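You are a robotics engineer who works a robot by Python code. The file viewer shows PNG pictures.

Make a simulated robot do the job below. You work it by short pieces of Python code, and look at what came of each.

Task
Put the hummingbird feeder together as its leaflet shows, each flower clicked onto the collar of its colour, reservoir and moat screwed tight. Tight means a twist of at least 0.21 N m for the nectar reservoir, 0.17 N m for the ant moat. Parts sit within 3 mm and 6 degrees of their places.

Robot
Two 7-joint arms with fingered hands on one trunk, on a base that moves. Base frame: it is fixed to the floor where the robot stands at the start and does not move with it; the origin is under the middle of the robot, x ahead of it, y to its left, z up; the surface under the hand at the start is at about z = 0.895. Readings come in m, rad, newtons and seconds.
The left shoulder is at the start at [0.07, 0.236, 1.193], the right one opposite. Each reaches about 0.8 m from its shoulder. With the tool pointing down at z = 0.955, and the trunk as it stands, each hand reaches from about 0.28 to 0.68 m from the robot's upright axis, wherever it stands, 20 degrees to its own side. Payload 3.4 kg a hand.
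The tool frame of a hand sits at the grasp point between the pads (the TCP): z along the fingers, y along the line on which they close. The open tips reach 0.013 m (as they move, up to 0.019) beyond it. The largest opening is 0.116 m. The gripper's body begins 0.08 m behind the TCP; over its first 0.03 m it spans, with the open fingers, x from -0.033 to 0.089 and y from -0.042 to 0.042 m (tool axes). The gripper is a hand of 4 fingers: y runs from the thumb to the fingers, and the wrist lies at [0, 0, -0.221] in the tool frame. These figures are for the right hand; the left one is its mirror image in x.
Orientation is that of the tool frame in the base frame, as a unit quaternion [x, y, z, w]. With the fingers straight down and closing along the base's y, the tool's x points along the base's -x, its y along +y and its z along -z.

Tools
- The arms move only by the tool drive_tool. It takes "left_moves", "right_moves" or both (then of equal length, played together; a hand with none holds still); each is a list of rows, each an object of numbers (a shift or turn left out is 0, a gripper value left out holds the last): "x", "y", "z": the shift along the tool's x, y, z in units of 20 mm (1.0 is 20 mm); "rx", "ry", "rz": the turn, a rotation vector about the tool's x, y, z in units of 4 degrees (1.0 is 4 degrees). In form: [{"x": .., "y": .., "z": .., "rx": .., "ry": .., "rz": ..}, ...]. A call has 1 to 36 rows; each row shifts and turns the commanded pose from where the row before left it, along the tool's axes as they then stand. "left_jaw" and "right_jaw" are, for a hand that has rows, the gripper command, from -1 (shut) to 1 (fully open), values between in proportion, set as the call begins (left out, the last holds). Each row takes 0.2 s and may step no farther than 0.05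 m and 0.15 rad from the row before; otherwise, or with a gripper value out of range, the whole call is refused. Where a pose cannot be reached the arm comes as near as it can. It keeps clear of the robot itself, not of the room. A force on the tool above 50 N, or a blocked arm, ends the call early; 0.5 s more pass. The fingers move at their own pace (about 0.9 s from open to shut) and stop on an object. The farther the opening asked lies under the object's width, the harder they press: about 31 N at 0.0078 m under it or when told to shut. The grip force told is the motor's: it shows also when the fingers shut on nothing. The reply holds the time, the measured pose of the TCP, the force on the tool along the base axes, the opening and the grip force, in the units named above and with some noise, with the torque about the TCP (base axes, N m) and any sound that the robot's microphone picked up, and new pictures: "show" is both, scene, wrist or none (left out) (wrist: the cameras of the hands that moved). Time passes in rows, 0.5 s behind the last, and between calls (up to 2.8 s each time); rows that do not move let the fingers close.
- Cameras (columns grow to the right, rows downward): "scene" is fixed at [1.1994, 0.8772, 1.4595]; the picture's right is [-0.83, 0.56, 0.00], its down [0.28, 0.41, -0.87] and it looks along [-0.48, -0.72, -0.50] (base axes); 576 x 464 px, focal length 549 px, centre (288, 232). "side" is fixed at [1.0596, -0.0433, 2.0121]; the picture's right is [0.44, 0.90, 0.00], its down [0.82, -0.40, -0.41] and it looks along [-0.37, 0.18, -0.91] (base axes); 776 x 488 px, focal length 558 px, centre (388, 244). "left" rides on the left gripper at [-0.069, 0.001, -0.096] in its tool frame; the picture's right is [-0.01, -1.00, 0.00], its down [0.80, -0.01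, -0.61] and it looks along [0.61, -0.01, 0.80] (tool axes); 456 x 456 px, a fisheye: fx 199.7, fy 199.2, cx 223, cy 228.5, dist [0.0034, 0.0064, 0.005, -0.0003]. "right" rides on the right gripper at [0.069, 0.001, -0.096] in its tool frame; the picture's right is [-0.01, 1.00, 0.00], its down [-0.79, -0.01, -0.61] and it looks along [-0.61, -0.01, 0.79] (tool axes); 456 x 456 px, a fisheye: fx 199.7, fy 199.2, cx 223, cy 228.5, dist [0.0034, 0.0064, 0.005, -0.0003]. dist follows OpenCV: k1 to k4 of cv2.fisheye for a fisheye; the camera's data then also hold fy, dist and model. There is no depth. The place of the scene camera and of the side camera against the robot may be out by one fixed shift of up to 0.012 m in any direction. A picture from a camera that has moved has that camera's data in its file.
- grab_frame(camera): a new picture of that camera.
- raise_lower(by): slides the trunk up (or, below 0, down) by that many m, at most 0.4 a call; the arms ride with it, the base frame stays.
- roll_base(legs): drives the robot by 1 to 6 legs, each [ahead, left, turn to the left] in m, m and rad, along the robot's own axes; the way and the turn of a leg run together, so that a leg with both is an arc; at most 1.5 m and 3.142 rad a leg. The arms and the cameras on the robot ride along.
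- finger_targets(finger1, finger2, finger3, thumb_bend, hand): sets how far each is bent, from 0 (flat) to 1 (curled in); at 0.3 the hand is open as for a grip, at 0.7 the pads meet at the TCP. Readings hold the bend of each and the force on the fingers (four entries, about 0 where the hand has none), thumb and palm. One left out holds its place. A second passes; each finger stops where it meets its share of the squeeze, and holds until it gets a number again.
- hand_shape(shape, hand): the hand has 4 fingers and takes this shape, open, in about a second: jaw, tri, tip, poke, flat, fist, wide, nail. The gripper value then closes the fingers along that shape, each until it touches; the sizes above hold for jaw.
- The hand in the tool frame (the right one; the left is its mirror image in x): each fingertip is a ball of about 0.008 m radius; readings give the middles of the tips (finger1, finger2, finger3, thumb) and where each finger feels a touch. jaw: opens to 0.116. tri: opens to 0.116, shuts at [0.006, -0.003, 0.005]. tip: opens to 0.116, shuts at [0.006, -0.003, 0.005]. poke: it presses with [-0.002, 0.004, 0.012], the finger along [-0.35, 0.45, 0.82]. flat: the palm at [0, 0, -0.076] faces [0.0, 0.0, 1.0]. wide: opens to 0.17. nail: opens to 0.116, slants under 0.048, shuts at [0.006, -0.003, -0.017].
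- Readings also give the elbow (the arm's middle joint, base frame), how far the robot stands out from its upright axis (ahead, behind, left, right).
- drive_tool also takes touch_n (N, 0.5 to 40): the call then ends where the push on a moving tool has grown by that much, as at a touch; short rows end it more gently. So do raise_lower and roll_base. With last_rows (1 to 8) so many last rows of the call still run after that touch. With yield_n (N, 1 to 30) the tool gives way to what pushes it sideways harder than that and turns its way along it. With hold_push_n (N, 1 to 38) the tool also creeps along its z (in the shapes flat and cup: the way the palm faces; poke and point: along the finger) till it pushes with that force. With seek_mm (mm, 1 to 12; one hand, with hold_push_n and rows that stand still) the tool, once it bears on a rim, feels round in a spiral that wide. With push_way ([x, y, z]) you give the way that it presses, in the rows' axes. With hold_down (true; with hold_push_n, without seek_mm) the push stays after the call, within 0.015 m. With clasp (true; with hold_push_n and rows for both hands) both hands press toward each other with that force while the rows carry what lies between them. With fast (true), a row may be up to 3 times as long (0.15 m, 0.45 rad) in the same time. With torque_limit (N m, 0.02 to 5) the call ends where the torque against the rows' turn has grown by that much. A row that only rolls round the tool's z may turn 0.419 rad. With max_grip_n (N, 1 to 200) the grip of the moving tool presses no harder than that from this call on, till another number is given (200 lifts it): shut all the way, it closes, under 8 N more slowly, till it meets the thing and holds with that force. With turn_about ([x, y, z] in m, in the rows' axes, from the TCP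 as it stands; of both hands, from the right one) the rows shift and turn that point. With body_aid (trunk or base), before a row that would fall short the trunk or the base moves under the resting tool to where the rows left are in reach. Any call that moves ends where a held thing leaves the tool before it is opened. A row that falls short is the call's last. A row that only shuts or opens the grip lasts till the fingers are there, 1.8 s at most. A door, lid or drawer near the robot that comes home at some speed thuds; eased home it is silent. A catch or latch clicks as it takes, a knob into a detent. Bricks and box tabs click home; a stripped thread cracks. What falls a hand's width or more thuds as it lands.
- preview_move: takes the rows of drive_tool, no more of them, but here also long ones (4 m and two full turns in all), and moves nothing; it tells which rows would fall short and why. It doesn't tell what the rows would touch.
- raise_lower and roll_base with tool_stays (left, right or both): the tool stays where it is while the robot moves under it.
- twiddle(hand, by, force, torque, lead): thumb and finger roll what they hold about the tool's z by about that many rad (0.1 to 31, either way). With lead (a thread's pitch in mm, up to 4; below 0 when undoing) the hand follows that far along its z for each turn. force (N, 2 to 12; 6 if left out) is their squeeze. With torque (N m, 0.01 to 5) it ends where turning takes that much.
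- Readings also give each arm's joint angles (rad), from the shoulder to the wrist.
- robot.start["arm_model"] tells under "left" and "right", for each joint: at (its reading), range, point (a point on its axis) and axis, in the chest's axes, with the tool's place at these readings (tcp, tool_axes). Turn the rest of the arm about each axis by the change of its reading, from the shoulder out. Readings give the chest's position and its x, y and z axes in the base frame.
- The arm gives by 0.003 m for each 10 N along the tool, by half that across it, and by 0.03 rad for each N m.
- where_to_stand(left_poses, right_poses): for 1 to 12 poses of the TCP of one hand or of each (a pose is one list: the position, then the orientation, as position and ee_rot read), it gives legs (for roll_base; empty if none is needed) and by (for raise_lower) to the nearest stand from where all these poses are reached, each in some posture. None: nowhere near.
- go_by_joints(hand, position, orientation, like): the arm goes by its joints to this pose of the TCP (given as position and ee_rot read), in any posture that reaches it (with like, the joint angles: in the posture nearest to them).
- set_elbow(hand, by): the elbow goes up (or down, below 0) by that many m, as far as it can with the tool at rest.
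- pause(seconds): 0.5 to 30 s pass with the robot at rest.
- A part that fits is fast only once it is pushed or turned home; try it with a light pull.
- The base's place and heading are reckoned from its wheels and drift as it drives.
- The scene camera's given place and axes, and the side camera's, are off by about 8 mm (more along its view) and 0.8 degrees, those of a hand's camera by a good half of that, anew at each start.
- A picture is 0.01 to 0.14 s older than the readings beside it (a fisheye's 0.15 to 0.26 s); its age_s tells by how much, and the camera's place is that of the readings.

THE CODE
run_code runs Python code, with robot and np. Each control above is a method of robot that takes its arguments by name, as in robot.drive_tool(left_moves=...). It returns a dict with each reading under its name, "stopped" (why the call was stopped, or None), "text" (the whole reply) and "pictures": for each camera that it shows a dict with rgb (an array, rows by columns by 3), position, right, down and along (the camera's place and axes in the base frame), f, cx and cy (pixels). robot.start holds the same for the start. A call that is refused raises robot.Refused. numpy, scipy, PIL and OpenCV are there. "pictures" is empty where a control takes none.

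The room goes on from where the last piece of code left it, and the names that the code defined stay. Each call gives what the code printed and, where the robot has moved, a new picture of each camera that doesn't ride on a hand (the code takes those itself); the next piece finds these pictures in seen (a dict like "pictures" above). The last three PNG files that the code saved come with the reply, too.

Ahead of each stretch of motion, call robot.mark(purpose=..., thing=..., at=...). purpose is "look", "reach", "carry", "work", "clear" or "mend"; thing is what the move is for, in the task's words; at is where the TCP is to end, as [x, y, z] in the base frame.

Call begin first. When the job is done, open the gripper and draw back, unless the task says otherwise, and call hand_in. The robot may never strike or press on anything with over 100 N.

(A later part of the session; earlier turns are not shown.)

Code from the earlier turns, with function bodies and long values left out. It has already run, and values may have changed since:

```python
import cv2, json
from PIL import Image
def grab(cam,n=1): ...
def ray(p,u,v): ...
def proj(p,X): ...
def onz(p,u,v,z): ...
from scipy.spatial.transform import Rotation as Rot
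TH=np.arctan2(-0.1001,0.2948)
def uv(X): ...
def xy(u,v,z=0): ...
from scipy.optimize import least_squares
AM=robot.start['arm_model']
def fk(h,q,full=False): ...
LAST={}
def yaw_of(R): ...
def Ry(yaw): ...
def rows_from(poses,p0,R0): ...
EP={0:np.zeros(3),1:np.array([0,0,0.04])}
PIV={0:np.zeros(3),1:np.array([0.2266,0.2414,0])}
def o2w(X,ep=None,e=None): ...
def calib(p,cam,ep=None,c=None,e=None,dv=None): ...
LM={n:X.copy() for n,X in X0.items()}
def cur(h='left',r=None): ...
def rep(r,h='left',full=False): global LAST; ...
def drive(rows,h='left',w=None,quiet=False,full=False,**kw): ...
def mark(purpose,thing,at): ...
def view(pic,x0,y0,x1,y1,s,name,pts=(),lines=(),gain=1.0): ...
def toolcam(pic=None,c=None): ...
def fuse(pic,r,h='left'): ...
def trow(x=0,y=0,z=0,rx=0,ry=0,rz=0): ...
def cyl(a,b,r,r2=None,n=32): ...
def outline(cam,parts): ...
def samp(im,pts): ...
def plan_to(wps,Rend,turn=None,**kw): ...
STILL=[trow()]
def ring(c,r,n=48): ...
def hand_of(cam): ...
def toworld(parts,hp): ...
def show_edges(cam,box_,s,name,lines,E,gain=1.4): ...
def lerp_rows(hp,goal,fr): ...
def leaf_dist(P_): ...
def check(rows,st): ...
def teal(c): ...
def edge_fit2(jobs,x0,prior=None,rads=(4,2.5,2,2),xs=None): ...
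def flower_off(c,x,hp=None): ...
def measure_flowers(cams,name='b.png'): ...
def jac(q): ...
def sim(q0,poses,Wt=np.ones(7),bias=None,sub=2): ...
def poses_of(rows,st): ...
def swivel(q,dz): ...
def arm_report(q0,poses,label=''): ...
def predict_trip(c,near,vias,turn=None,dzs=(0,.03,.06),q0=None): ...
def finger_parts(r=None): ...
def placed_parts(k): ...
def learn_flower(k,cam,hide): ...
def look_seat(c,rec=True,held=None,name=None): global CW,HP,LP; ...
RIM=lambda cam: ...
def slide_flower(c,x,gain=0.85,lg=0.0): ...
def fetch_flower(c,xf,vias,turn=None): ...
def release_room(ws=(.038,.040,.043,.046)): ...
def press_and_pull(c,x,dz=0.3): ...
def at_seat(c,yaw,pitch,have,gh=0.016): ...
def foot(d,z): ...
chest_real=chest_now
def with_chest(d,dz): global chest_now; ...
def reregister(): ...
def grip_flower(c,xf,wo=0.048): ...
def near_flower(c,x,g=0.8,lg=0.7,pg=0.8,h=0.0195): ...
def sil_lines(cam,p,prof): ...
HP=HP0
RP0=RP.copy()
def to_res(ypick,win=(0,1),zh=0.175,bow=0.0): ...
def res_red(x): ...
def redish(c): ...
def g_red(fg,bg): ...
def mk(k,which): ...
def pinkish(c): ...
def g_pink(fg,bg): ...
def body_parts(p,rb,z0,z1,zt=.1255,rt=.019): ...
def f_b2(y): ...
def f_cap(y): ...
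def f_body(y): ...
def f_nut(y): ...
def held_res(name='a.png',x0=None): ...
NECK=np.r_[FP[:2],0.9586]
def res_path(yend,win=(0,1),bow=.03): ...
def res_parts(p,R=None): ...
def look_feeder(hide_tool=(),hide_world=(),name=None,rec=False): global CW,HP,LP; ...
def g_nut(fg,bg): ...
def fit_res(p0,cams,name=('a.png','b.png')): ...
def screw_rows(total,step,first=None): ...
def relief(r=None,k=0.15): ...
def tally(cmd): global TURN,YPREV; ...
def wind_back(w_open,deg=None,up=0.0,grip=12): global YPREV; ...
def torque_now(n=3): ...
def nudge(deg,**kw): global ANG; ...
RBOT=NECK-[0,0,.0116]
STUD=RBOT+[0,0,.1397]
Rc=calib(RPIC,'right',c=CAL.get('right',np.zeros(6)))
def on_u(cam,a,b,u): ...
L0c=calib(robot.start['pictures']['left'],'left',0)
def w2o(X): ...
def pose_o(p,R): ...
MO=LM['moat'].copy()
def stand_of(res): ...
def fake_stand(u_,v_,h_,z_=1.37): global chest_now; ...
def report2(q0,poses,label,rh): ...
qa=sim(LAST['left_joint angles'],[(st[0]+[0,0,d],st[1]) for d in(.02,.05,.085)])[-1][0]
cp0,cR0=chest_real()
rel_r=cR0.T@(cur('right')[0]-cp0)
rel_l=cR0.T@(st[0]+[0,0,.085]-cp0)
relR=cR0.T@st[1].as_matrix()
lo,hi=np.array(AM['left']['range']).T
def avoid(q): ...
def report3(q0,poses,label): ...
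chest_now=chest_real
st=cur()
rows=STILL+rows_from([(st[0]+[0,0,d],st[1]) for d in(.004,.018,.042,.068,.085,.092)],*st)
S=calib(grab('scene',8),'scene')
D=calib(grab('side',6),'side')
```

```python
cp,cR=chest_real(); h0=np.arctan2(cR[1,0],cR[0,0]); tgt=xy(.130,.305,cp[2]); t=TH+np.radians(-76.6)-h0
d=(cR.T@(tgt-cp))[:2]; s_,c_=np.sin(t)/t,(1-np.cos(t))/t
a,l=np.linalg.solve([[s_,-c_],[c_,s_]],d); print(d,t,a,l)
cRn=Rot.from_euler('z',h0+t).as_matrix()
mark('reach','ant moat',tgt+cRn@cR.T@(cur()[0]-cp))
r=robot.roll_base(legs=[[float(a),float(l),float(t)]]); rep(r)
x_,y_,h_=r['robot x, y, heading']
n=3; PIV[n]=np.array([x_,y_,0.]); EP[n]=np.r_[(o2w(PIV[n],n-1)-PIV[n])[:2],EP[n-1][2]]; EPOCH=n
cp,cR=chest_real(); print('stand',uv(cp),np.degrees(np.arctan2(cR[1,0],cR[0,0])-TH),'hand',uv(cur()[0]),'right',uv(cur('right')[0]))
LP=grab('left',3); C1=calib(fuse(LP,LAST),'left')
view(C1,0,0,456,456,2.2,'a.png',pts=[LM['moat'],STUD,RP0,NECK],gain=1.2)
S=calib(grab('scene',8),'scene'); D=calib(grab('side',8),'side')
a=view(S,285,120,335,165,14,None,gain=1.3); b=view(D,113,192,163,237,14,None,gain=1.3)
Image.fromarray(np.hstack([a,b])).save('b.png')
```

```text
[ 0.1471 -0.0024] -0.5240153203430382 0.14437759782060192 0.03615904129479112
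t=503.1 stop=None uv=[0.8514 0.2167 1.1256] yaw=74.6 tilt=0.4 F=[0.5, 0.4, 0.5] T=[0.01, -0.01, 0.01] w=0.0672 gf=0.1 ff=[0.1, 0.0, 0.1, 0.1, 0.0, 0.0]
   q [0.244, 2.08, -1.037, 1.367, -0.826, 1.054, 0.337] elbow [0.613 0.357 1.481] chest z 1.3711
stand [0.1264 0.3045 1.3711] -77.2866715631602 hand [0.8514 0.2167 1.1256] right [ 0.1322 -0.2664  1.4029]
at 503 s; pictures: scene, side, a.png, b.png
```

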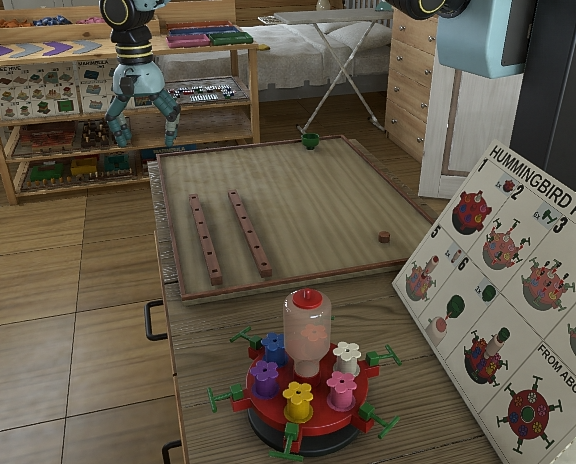

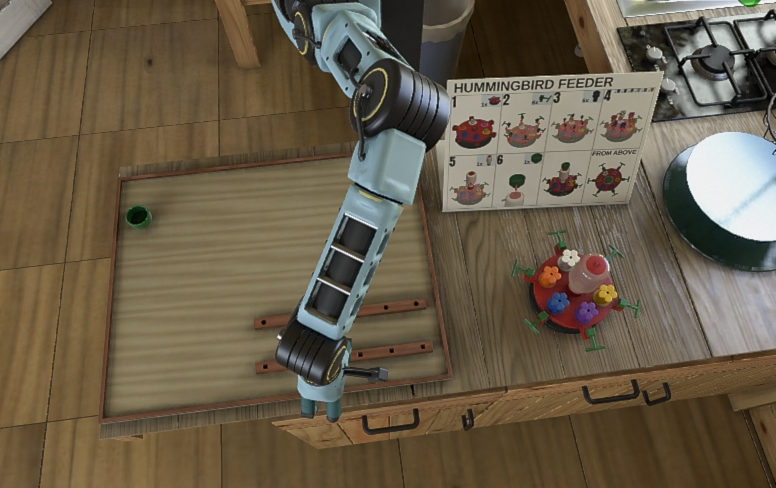

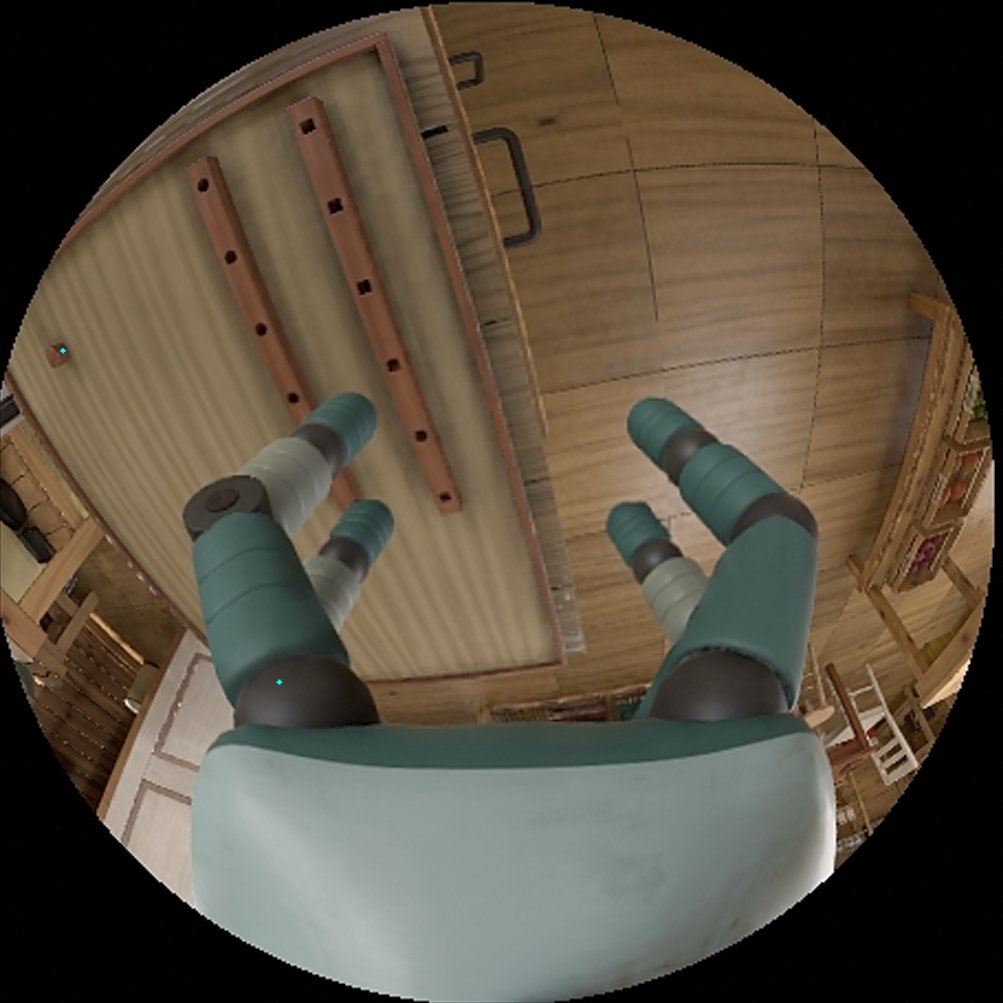

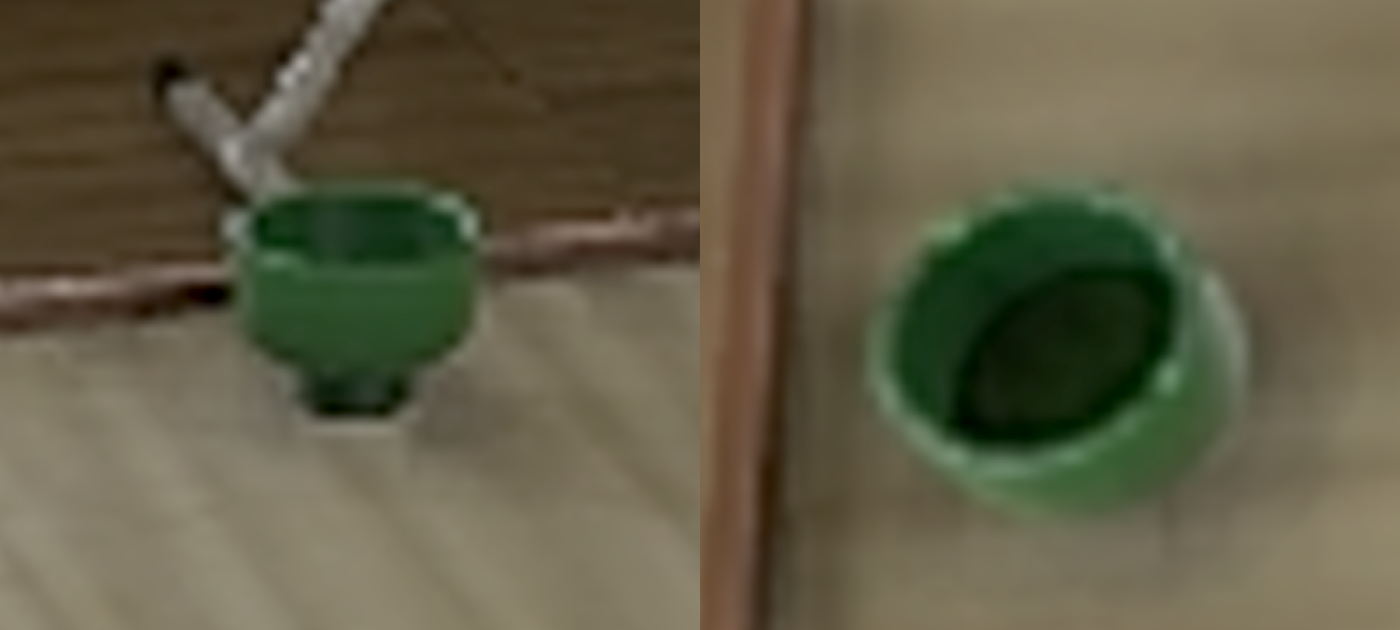

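```python
g=cv2.GaussianBlur(C1['rgb'].astype(np.float32).mean(2),(0,0),0.6)
obs={'perch5':(307,125),'perch4':(335,205),'perch3':(364,287),'perch2':(393,365),'perch1':(420,436),'perch0':(445,497),'plug5':(203,184),'plug4':(230,256),'plug3':(261,329),'plug2':(293,398)}
PX={}
for k,(a,b) in obs.items():
    a,b=(a+.5)/2.2-.5,(b+.5)/2.2-.5; x0_,y0_=int(round(a))-4,int(round(b))-4; w_=g[y0_:y0_+9,x0_:x0_+9]; w_=np.clip((np.median(w_)+w_.min())/2-w_,0,None)
    yy,xx=np.mgrid[:9,:9]; PX[k]=(x0_+(xx*w_).sum()/w_.sum(),y0_+(yy*w_).sum()/w_.sum())
def resid(p):
    out=[]
    for k,q in PX.items():
        X=onz(C1,*q,p[2] if 'perch' in k else p[3]); out+=list(X[:2]+p[:2]-LM[k][:2])
    return out
s=least_squares(resid,[0,0,.92,.92]); print('shift uv mm',(uv(np.r_[s.x[:2],0])*1000).round(1),'z',s.x[2:].round(4),'rms',np.std(s.fun)*1000); print((np.array(s.fun).reshape(-1,2)*1000).round(1).T)
def moat_parts(p,m,R=None):
    rf,z0,rc,z1,z2=m[:5]; O=np.zeros(3)
    ps=[cyl(O,[0,0,z0],rf,n=40),np.vstack([ring([0,0,z0],rf,64),ring([0,0,z1],rc,64),ring([0,0,z2],rc,64)])]
    R=R or Rot.identity(); return [R.apply(V_)+p for V_ in ps]
def greenish(c): return (c[...,1]>1.25*c[...,0])&(c[...,1]>1.2*c[...,2])
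def g_green(fg,bg): return greenish(fg)&~greenish(bg)&~teal(bg)
g_green.W=[[-2.2,2,0],[0,0,0],[0,0,0]]
MB=np.r_[LM['moat'][:2],0.9072]
m0=np.array([0,0,.0095,.008,.0225,.018,.036])
pf=lambda m:moat_parts(MB+[m[0],m[1],0],m[2:])
m,E,med,sd=edge_fit2([(S,pf,g_green,[]),(D,pf,g_green,[])],m0,prior=lambda m:(m-m0)/.004,rads=(2.5,2,2,2),xs=np.full(7,1e-3))
print((m*1000).round(2),med,[len(e) for e in E],(sd*1000).round(2),uv(MB+[m[0],m[1],0]))
a=show_edges(S,(285,120,335,165),14,None,outline(S,pf(m)),E[0]); b=show_edges(D,(113,192,163,237),14,None,outline(D,pf(m)),E[1])
Image.fromarray(np.hstack([a,b])).save('b.png')
ims=[]
for cam in (L0c,calib(robot.start['pictures']['right'],'right',0),Rc,calib(grab('right',3),'right')):
    q=proj(cam,MB+[0,0,.02]); ims.append(view(cam,*(np.r_[q-20,q+20].round()),9,None,lines=outline(cam,pf(m)),gain=1.5))
Image.fromarray(np.hstack(ims)).save('a.png')
```

```text
shift uv mm [-0.2  4.4  0. ] z [0.9245 0.9219] rms 0.516824548075349
[[ 0.9  0.2 -0.2 -0.8  0.1 -0.6  0.8  0.3 -0.3 -0.4]
 [-1.  -0.5  0.1  0.6  0.1 -0.4  0.   0.4  0.2  0.5]]
[-0.57 -1.41 13.63  1.72 24.38 21.21 35.57] 0.09772088024142535 [50, 67] [0.28 0.18 0.38 2.56 0.16 0.88 0.31] [ 0.4138 -0.1756  0.9072]
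at 503 s; pictures: b.png, a.png
```

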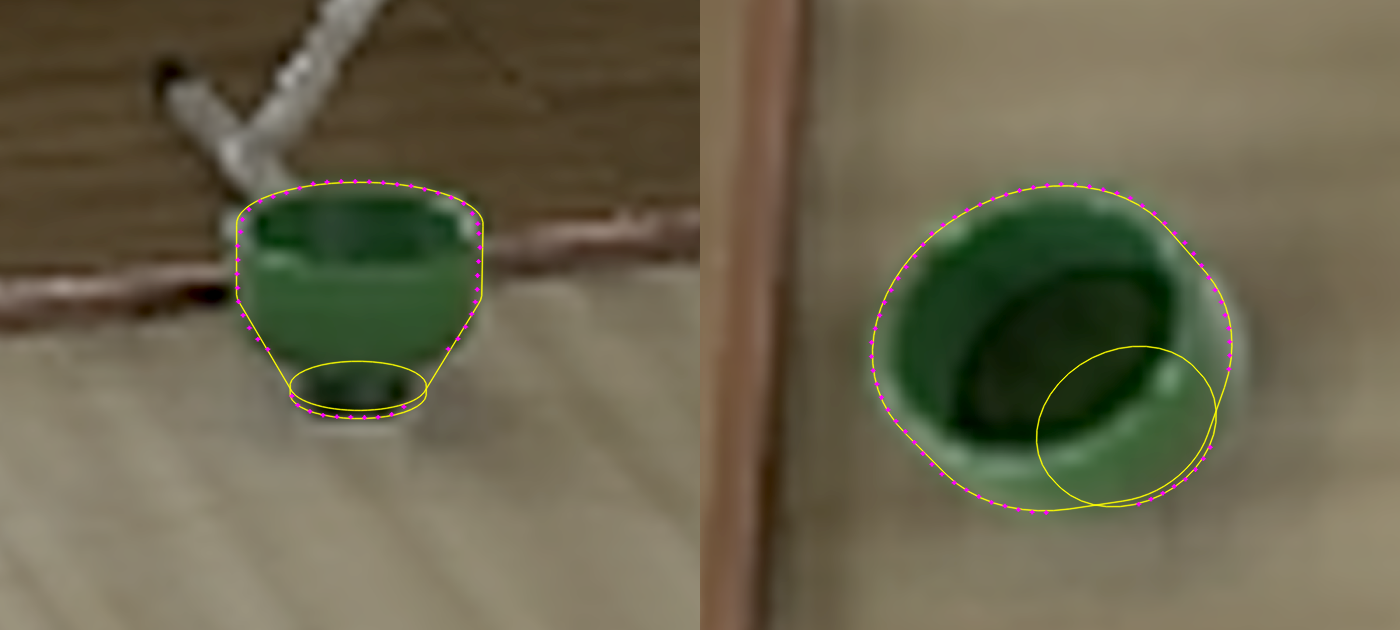

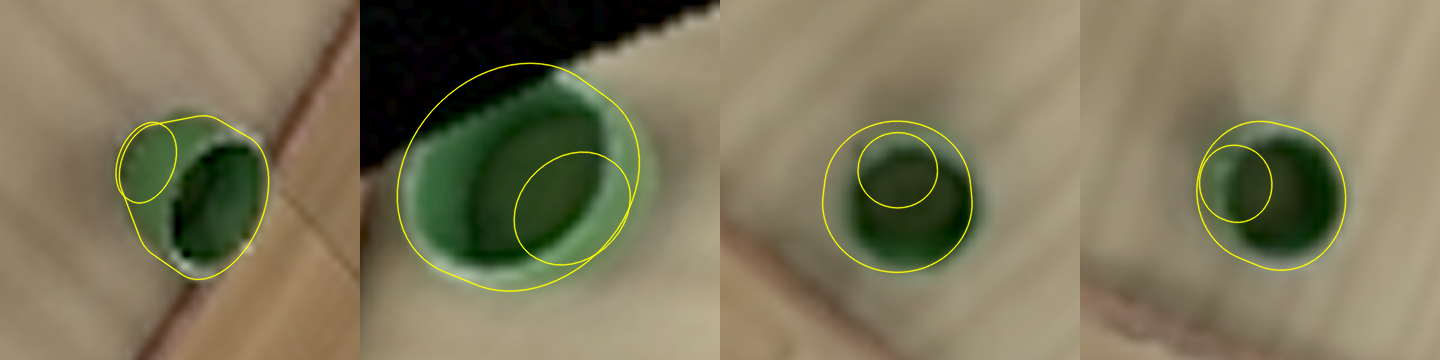

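```python
EP[EPOCH]=EP[EPOCH]+[s.x[0],s.x[1],0]
MB=MB+[m[0],m[1],0]; MM=np.array([.0105,.007,.024,.019,.0355]); MGZ=0.0325; YM=95
s0=cur(); hov=MB+[0,0,MGZ+.04]
ra=plan_to([xy(.68,-.04,1.07),xy(.47,-.165,1.005),hov],Ry(YM),turn=YM-yaw_of(s0[1]),start=s0,step=.042)
print(len(ra),robot.preview_move(left_moves=ra)['text'][:300])
print([uv(p).round(3) for p,_ in poses_of(ra,s0)][-6:])
mark('reach','ant moat',hov)
r=drive(ra+STILL*2,w=0.064)
LP=grab('left',3); C1=calib(fuse(LP,LAST),'left'); h1=hand_of(C1)
view(C1,130,100,320,290,5,'a.png',lines=outline(C1,moat_parts(MB,MM)),gain=1.3)
view(C1,130,100,320,290,5,'b.png',gain=1.3)
```

```text
17 every row is in reach
left fingertips at the last pose, as now bent (base frame): [[0.285, -0.278, 0.973], [0.276, -0.315, 0.973], [0.357, -0.337, 0.973], [0.366, -0.302, 0.974]]
[array([ 0.563, -0.121,  1.036]), array([ 0.529, -0.14 ,  1.025]), array([ 0.493, -0.156,  1.013]), array([ 0.456, -0.169,  0.999]), array([ 0.428, -0.174,  0.986]), array([ 0.414, -0.176,  0.98 ])]
t=508.2 stop=None uv=[ 0.4141 -0.1759  0.9774] yaw=94.8 tilt=0.2 F=[0.1, -0.4, 0.0] T=[0.0, 0.02, -0.01] w=0.0632 gf=0.3 ff=[0.1, 0.1, 0.0, 0.0, 0.2, 0.0]
   q [0.855, 0.454, -0.972, 1.278, -2.241, 1.576, 2.059] elbow [0.511 0.116 1.218] chest z 1.3702
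    {'left_mean force': [-0.16, -0.03, -0.35], 'right_mean force': [0.0, 0.13, -0.11], "left joints allow a turn about the tool's z of": [5.061, -1.222]}
at 508 s; pictures: scene, side, a.png, b.png
```

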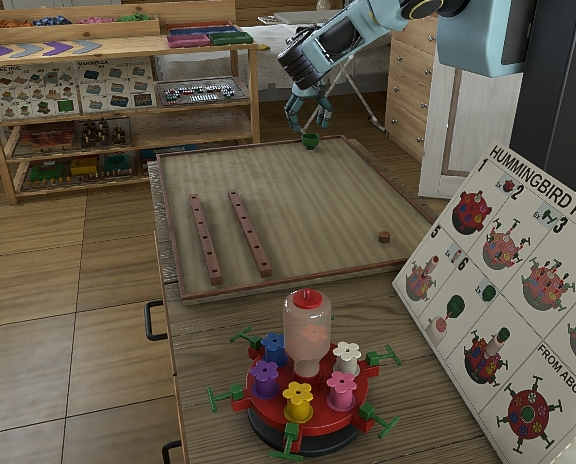

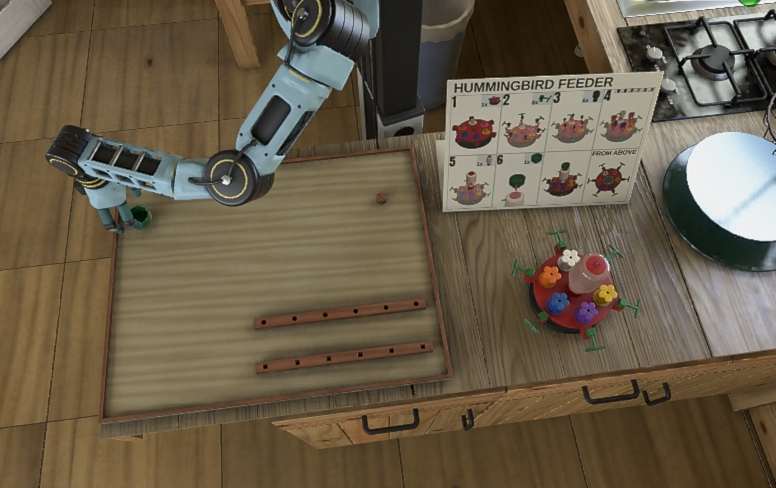

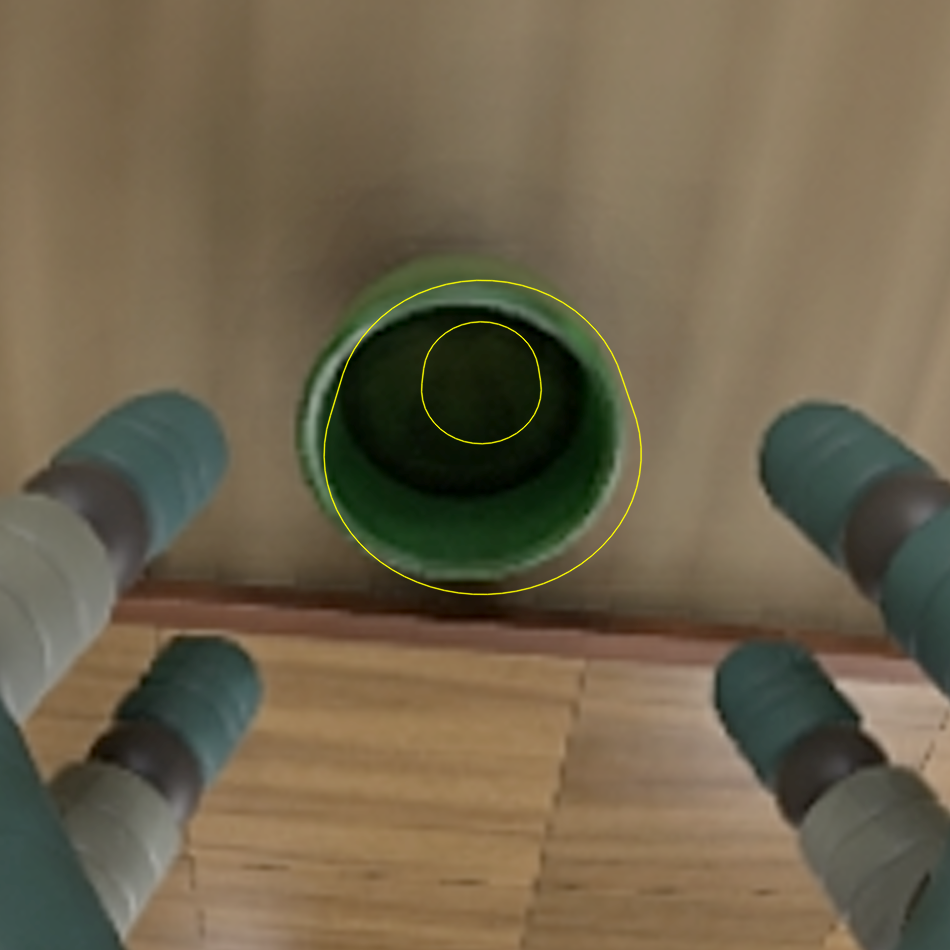

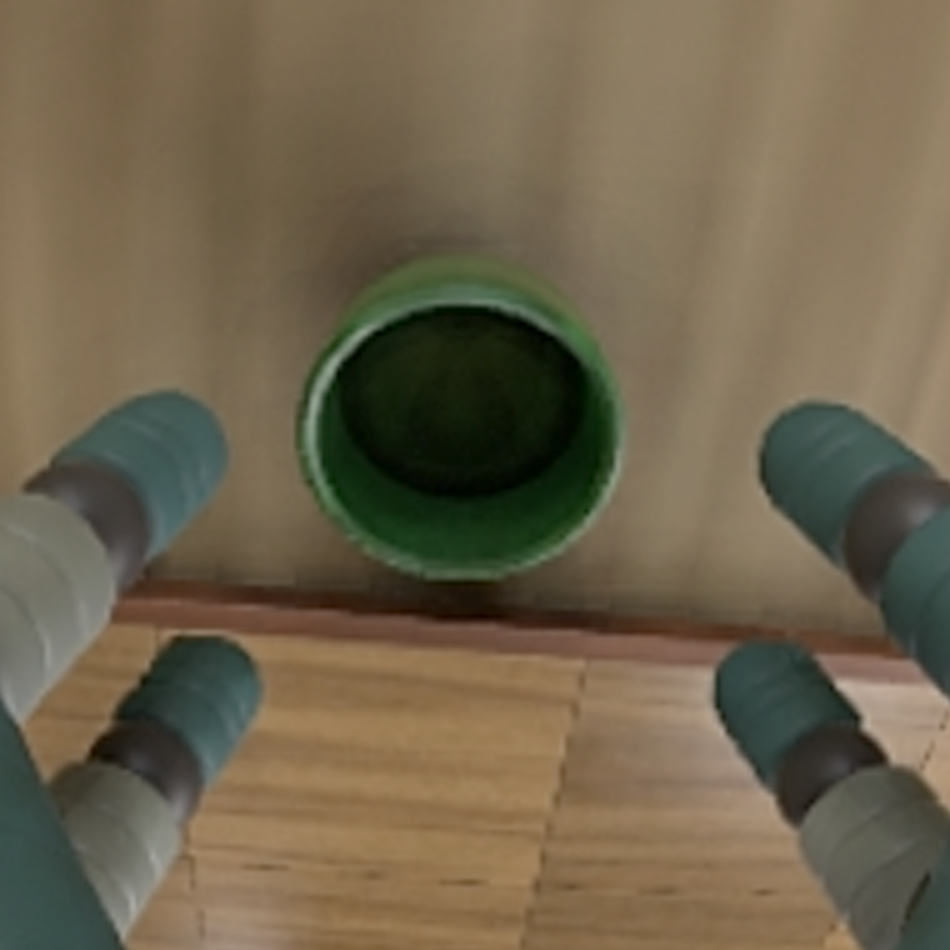

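```python
def g_green2(fg,bg): return (fg[...,1]>1.02*fg[...,0])&(bg[...,1]<0.97*bg[...,0])
g_green2.W=[[-2.2,2,0],[0,0,0],[0,0,0]]
def fit_moat(cam,hide,m0,sig,name='a.png',box=(130,100,320,290),s_=5):
    pf=lambda m:moat_parts(MB+m[:3],np.r_[.0105,.007,m[3:]])[1:]
    m,E,med,sd=edge_fit2([(cam,pf,g_green2,hide)],m0,prior=lambda m:(m-m0)/sig,rads=(7,4,3,2,2),xs=np.full(6,1e-3))
    print((m*1000).round(2),round(med,3),[len(e) for e in E],(sd*1000).round(2))
    show_edges(cam,box,s_,name,outline(cam,pf(m)),E[0],gain=1.3); return m
m=fit_moat(C1,toworld(finger_parts(),h1),np.array([0,0,0,.0243,.018,.0355]),np.r_[.005,.005,.0007,.0005,.003,.0007],'b.png')
PM=MB+m[:3]; print('moat',uv(PM),'hand',uv(h1[0]),'in tool',(h1[1].inv().apply(PM+[0,0,.028]-h1[0])*1000).round(1))
goal=(PM+[0,0,MGZ],Ry(YM)); goal=(h1[0]+(goal[0]-h1[0])*[.85,.85,1],goal[1])
rows=lerp_rows(h1,goal,[(.6,.2),(1,.55),(1,.85),(1,1)]); check(rows,cur())
mark('reach','ant moat',goal[0])
r=drive(rows+STILL*2,w=0.056)
LP=grab('left',3); C2=calib(fuse(LP,LAST),'left'); h2=hand_of(C2)
m2=fit_moat(C2,toworld(finger_parts(),h2),m,np.r_[.004,.004,.001,.0003,.002,.0005],'a.png',(140,130,310,300),6)
OFF=h2[1].inv().apply(MB+m2[:3]+[0,0,.028]-h2[0]); print('in tool',(OFF*1000).round(2),'up in tool',h2[1].inv().apply([0,0,1]).round(4),r['left_fingertips'])
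```

```text
[-2.38  4.41  0.04 24.55 21.79 35.46] 0.107 [203] [0.13 0.46 0.69 0.18 0.85 0.69]
moat [ 0.4101 -0.1722  0.9072] hand [ 0.4146 -0.1769  0.9774] in tool [-5.2  4.1 42.1]
t=509.5 stop=None uv=[ 0.4109 -0.171   0.9394] yaw=95.2 tilt=0.3 F=[0.4, 0.2, 0.2] T=[0.0, -0.02, -0.01] w=0.0552 gf=0.1 ff=[0.1, 0.0, 0.0, 0.1, 0.1, 0.0]
   q [0.813, 0.426, -1.0, 1.21, -2.269, 1.494, 2.053] elbow [0.506 0.12  1.203] chest z 1.3702
    {'left_mean force': [-0.35, -0.31, -0.53], 'right_mean force': [0.0, 0.11, 0.4], "left joints allow a turn about the tool's z of": [5.061, -1.222]}
[-2.3   4.16 -0.22 24.43 20.79 35.45] 0.144 [194] [0.14 0.68 0.9  0.23 0.62 0.47]
in tool [1.85 0.75 4.66] up in tool [-0.0039 -0.0036 -1.    ] [[-0.0197, 0.0362, 0.0043], [0.0193, 0.0365, 0.0056], [0.0188, -0.0359, 0.005], [-0.0185, -0.0362, 0.0044]]
at 510 s; pictures: scene, side, b.png, a.png
```

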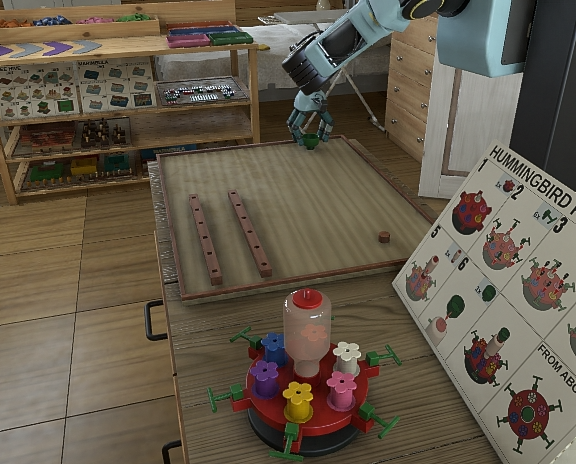

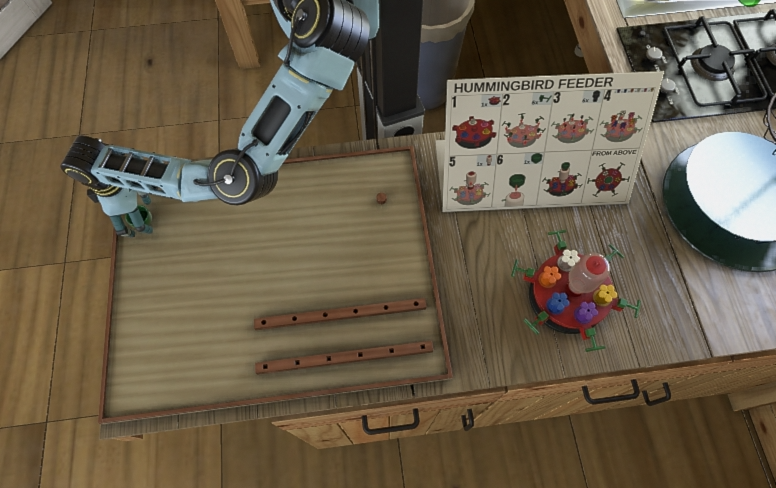

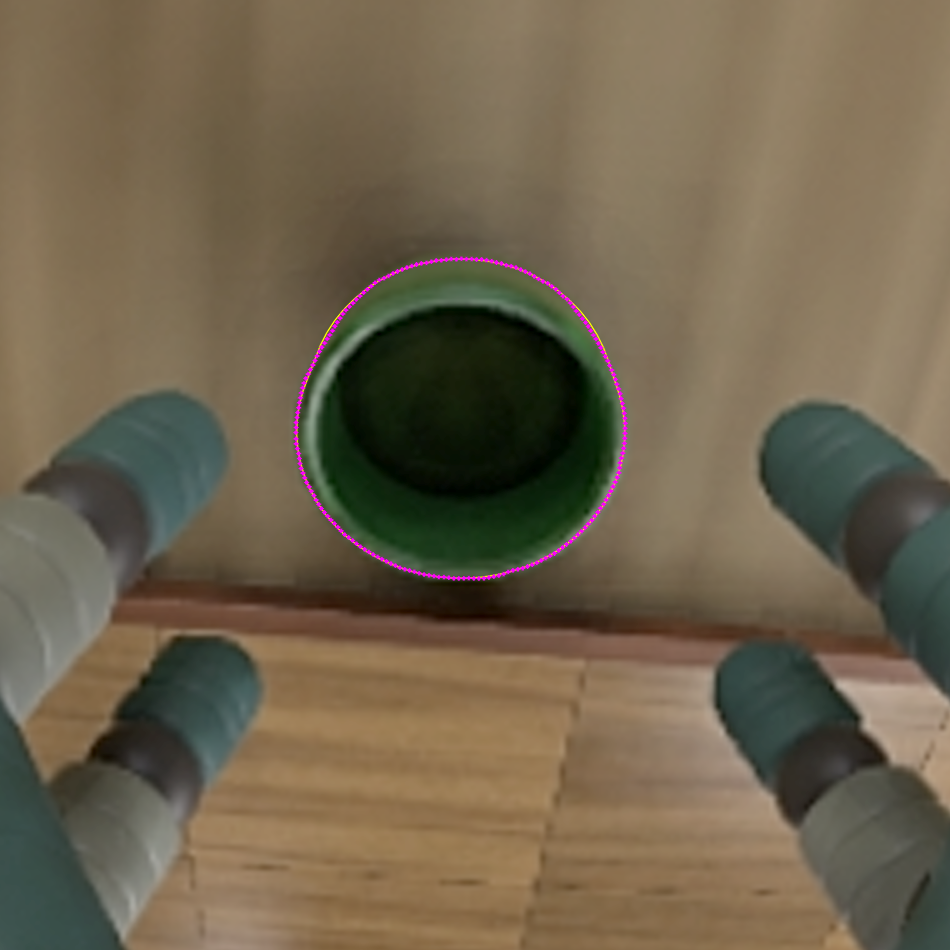

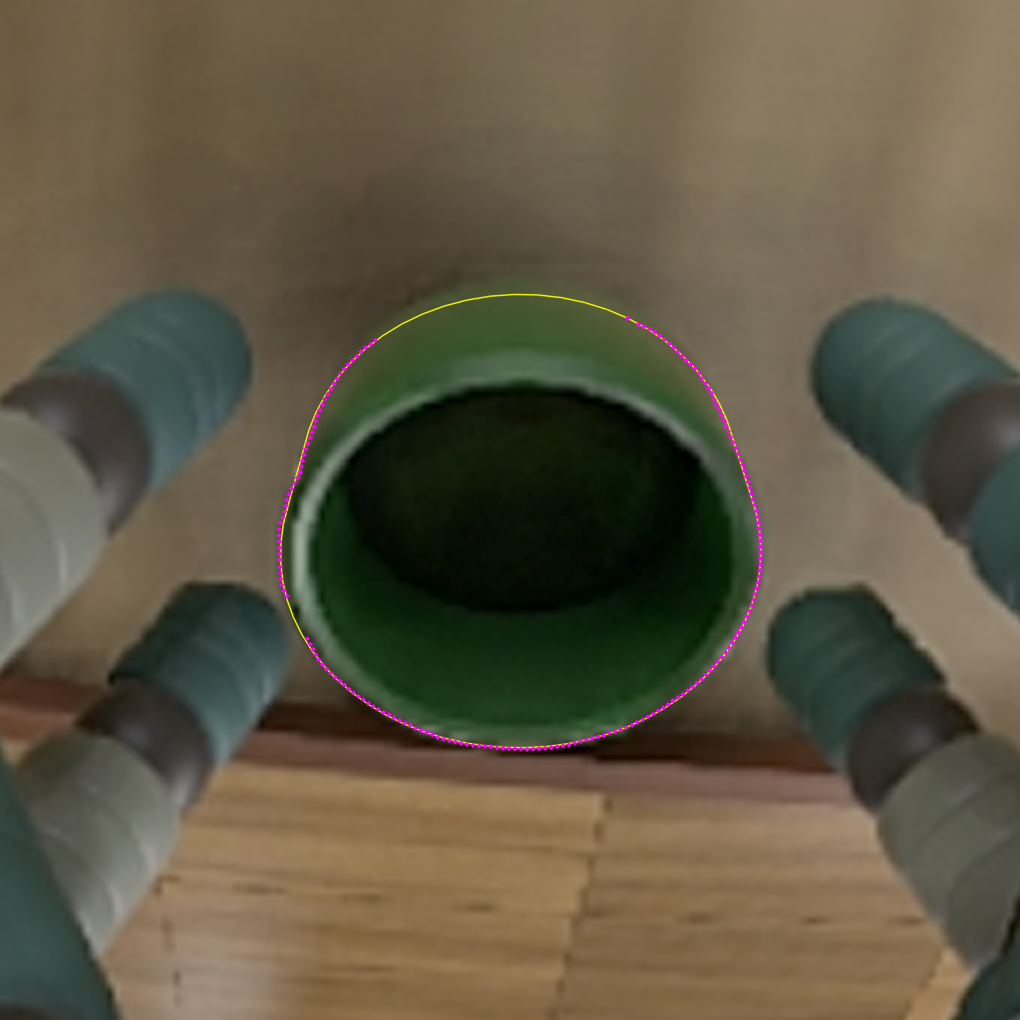

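```python
r=drive([trow(x=1.2,y=0.8)],w=0.046)
r=drive(STILL*3,w=0.0,max_grip_n=10)
print(r['left_fingertips'],r['left_touch'])
MM=np.array([.0105,.007,.0245,.021,.0355])
def moat_tool(y):
    R=Rot.from_rotvec([y[3],y[4],0])*Rot.from_euler('x',180,degrees=True); bot=y[:3]+R.apply([0,0,-.028]); return bot,R
def held_moat(name='a.png',good=g_green2,y0=None):
    pic=grab('left',3); tc=toolcam(pic); hide=finger_parts()
    pf=lambda y:moat_parts(moat_tool(y)[0],MM,moat_tool(y)[1])[1:]
    y0=np.array([.0004,-.0002,.0046,0,0]) if y0 is None else y0
    y,E,med,sd=edge_fit2([(tc,pf,good,hide)],y0,prior=lambda y:(y-y0)/np.r_[.001,.001,.001,.02,.02],rads=(4,3,2,2),xs=np.r_[[1e-3]*3,.02,.02])
    bot,R=moat_tool(y); print('grip point mm',(y[:3]*1000).round(2),'lean deg',np.degrees(y[3:]).round(2),'bottom mm',(bot*1000).round(2),'med',round(med,3),[len(e) for e in E],(sd*[1e3,1e3,1e3,57,57]).round(2))
    if name: show_edges(tc,(140,130,310,300),6,name,outline(tc,pf(y))+[np.vstack([bot+R.apply(ring([0,0,.0355],.0228))]*2)[:49]],E[0],gain=1.3)
    return y,bot,R
HM=held_moat()
```

```text
t=510.3 stop=None uv=[ 0.411  -0.1718  0.9402] yaw=95.2 tilt=0.2 F=[0.0, 0.2, 0.2] T=[-0.02, 0.0, 0.01] w=0.0434 gf=0.2 ff=[0.0, 0.1, 0.1, 0.0, 0.0, 0.0]
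   q [0.817, 0.421, -1.0, 1.203, -2.271, 1.492, 2.051] elbow [0.501 0.119 1.206] chest z 1.3702
    {"left joints allow a turn about the tool's z of": [5.061, -1.222]}
t=511.6 stop=None uv=[ 0.4109 -0.1719  0.9401] yaw=95.2 tilt=0.2 F=[0.3, 1.0, -0.1] T=[0.0, 0.0, -0.02] w=0.0303 gf=9.5 ff=[7.7, 8.9, 7.7, 0.0, 8.2, 0.0]
   q [0.815, 0.421, -1.0, 1.203, -2.271, 1.492, 2.051] elbow [0.501 0.119 1.206] chest z 1.3702
    {'left_mean force': [0.11, -0.04, 0.01], 'left_touch': [[-0.0156, 0.0175, 0.0042], [0.0158, 0.0171, 0.0047], [0.0146, -0.0184, 0.0043], [-0.0163, -0.0183, 0.0037]], 'right_mean force': [0.03, 0.09, -0.02], "left joints allow a turn about the tool's z of": [5.061, -1.222]}
[[-0.0193, 0.0225, 0.0036], [0.0184, 0.0221, 0.0052], [0.0191, -0.0233, 0.0033], [-0.019, -0.0232, 0.0044]] [[-0.0156, 0.0175, 0.0042], [0.0158, 0.0171, 0.0047], [0.0146, -0.0184, 0.0043], [-0.0163, -0.0183, 0.0037]]
grip point mm [-0.14 -0.37  4.48] lean deg [0.03 5.95] bottom mm [ 2.76 -0.39 32.33] med 0.064 [124] [0.08 0.04 0.19 0.49 0.62]
at 512 s; pictures: scene, side, a.png
```

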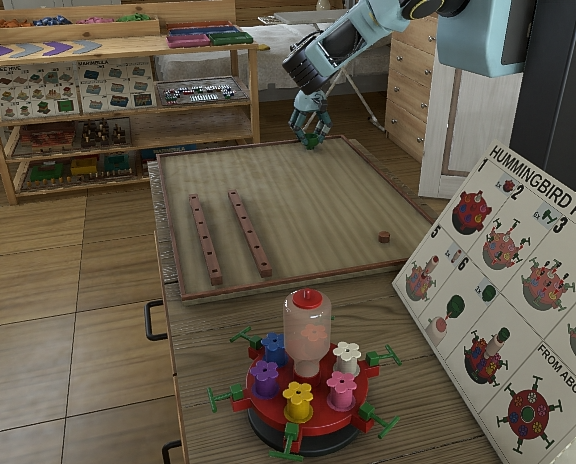

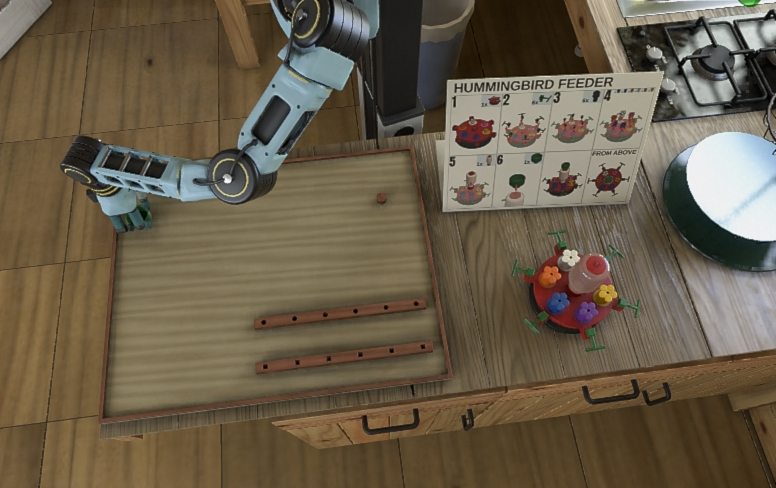

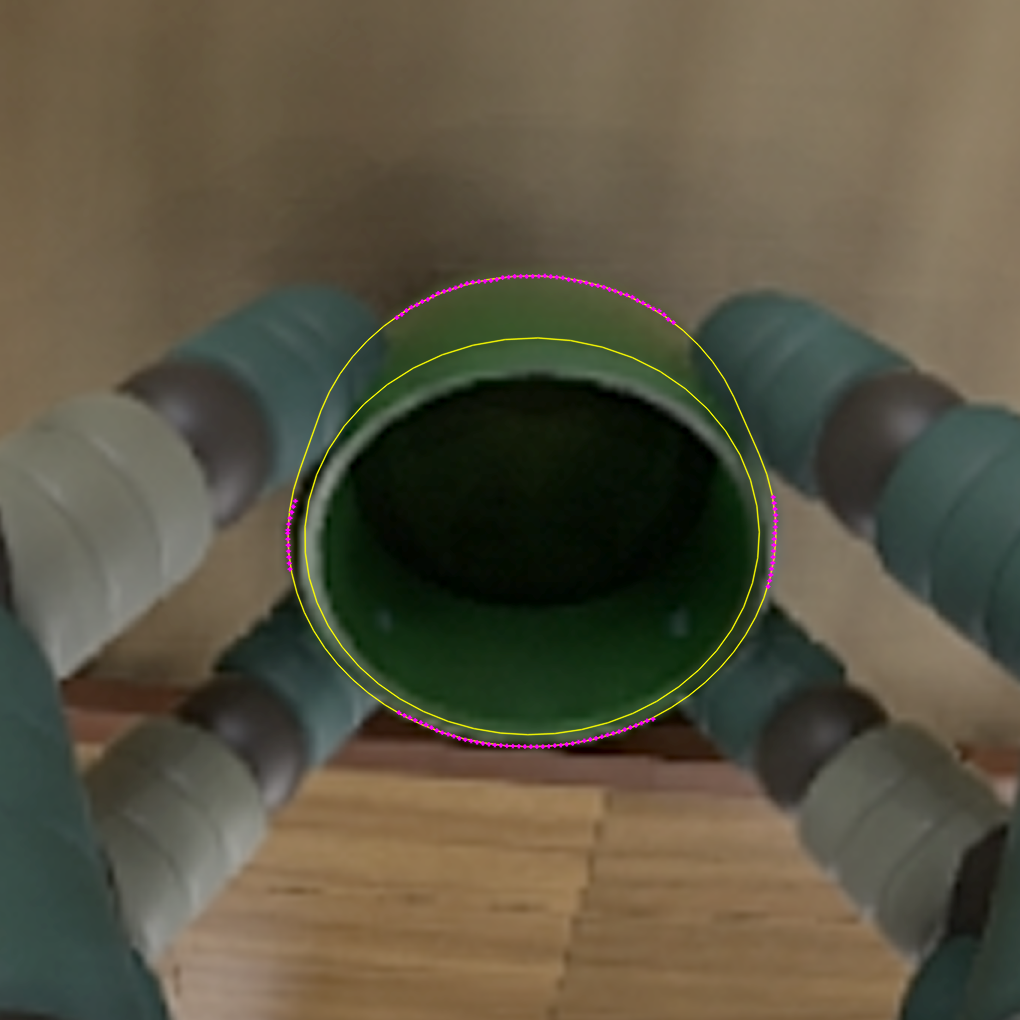

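```python
def circ_edges(cam,c,R,r,angs,rad,sign,chan=(0.3,0.6,0.1)):
    """edge points along a circle; sign=+1: brighter outward"""
    t=np.radians(angs); dirs=np.c_[np.cos(t),np.sin(t),0*t]
    P0=proj(cam,c+R.apply(dirs*r)); P1=proj(cam,c+R.apply(np.c_[np.cos(t+.01),np.sin(t+.01),0*t]*r)); Po=proj(cam,c+R.apply(dirs*r*1.02))
    T=(P1-P0)/np.linalg.norm(P1-P0,axis=1)[:,None]; N=np.c_[T[:,1],-T[:,0]]; N*=np.sign(((Po-P0)*N).sum(1))[:,None]
    s=np.linspace(-rad,rad,int(10*rad)+1); v=samp(cam['rgb'],P0[:,None]+s[None,:,None]*N[:,None])@np.array(chan)
    g=sign*(v[:,6:]-v[:,:-6]); sm=s[3:-3]; k=g.argmax(1); off=[]
    for gi,ki in zip(g,k):
        w=np.clip(gi-0.6*gi[ki],0,None)*(np.abs(sm-sm[ki])<1.2); off.append((w*sm).sum()/max(w.sum(),1e-9))
    return P0+np.array(off)[:,None]*N,g.max(1)
def circ_res(cam,c,R,r,E):
    out=[]
    for q in E:
        o,d=ray(cam,*q); n=R.apply([0,0,1]); X=o+d*((c-o)@n)/(d@n); out.append(np.linalg.norm(X-c)-r)
    return np.array(out)*1000
PRE=toolcam(C2); HELD=toolcam(grab('left',8))
R180=Rot.from_euler('x',180,degrees=True)
def cup_pose(y): R=Rot.from_rotvec([y[3],y[4],0])*R180; return y[:3]+R.apply([0,0,.0075]),R   # rim centre
def fit_cup(cam,y0,shape,free_shape,sig,name=None,outer=True):
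    y=np.r_[y0,shape]; p0=y.copy(); hide=finger_parts() if cam is not PRE else []
    for rad in(4,3,2,2):
        c,R=cup_pose(y); ri,rf,df,ro=y[5:]
        E1,g1=circ_edges(cam,c,R,ri,np.r_[100:261:3],rad,+1); E1=E1[g1>6]
        E2,g2=circ_edges(cam,c+R.apply([0,0,-df]),R,rf,np.r_[-65:66:3],rad,+1,(0,1,0)); E2=E2[g2>1.5]
        E3,g3=circ_edges(cam,c,R,ro,np.r_[-40:41:3,78:103:3,-102:-77:3],min(rad,2),+1,(1,-1,0)); E3=E3[g3>4]
        def res(y):
            c,R=cup_pose(y); ri,rf,df,ro=y[5:]
            return np.r_[circ_res(cam,c,R,ri,E1)/.1,circ_res(cam,c+R.apply([0,0,-df]),R,rf,E2)/.25,circ_res(cam,c,R,ro,E3)/.15,(y-p0)/np.r_[sig,np.array(free_shape)]]
        s=least_squares(res,y,loss='cauchy',x_scale=np.r_[[1e-3]*3,.02,.02,[1e-3]*4]); y=s.x
    sd=np.sqrt(np.diag(np.linalg.pinv(s.jac.T@s.jac))); c,R=cup_pose(y); ri,rf,df,ro=y[5:]
    print('grip point',(y[:3]*1000).round(2),'lean',np.degrees(y[3:5]).round(2),'shape',(y[5:]*1000).round(2),'n',len(E1),len(E2),len(E3),'sd',(sd[:5]*[1e3,1e3,1e3,57,57]).round(2),'med',np.median(np.abs(s.fun)).round(2))
    cl=lambda c,r:np.vstack([c+R.apply(ring([0,0,0],r))]*2)[:49]
    if name: show_edges(cam,(170,160,290,270),8,name,[cl(c,ri),cl(c,ro),cl(c+R.apply([0,0,-df]),rf)],np.vstack([E1,E2,E3]),gain=1.6)
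    return y
up=h2[1].inv().apply([0,0,1]); l0=[up[1],-up[0]]
yp=fit_cup(PRE,np.r_[OFF,l0],[.0215,.0215,.017,.0245],[.002,.002,.004,.0002],[.002,.002,.0002,.0005,.0005],'a.png')
yh=fit_cup(HELD,np.r_[.0004,-.0003,.0052,0,0],yp[5:],[1e-6]*4,[.002,.002,.002,.05,.05],'b.png')
```

```text
grip point [1.75 0.67 4.64] lean [-0.2   0.23] shape [21.72 22.49 22.03 24.48] n 54 44 45 sd [0.16 0.03 0.2  0.03 0.03] med 0.67
grip point [ 0.42 -0.69  3.87] lean [0.12 0.1 ] shape [21.72 22.49 22.03 24.48] n 54 43 43 sd [0.09 0.03 0.15 0.14 0.13] med 0.63
at 512 s; pictures: a.png, b.png
```

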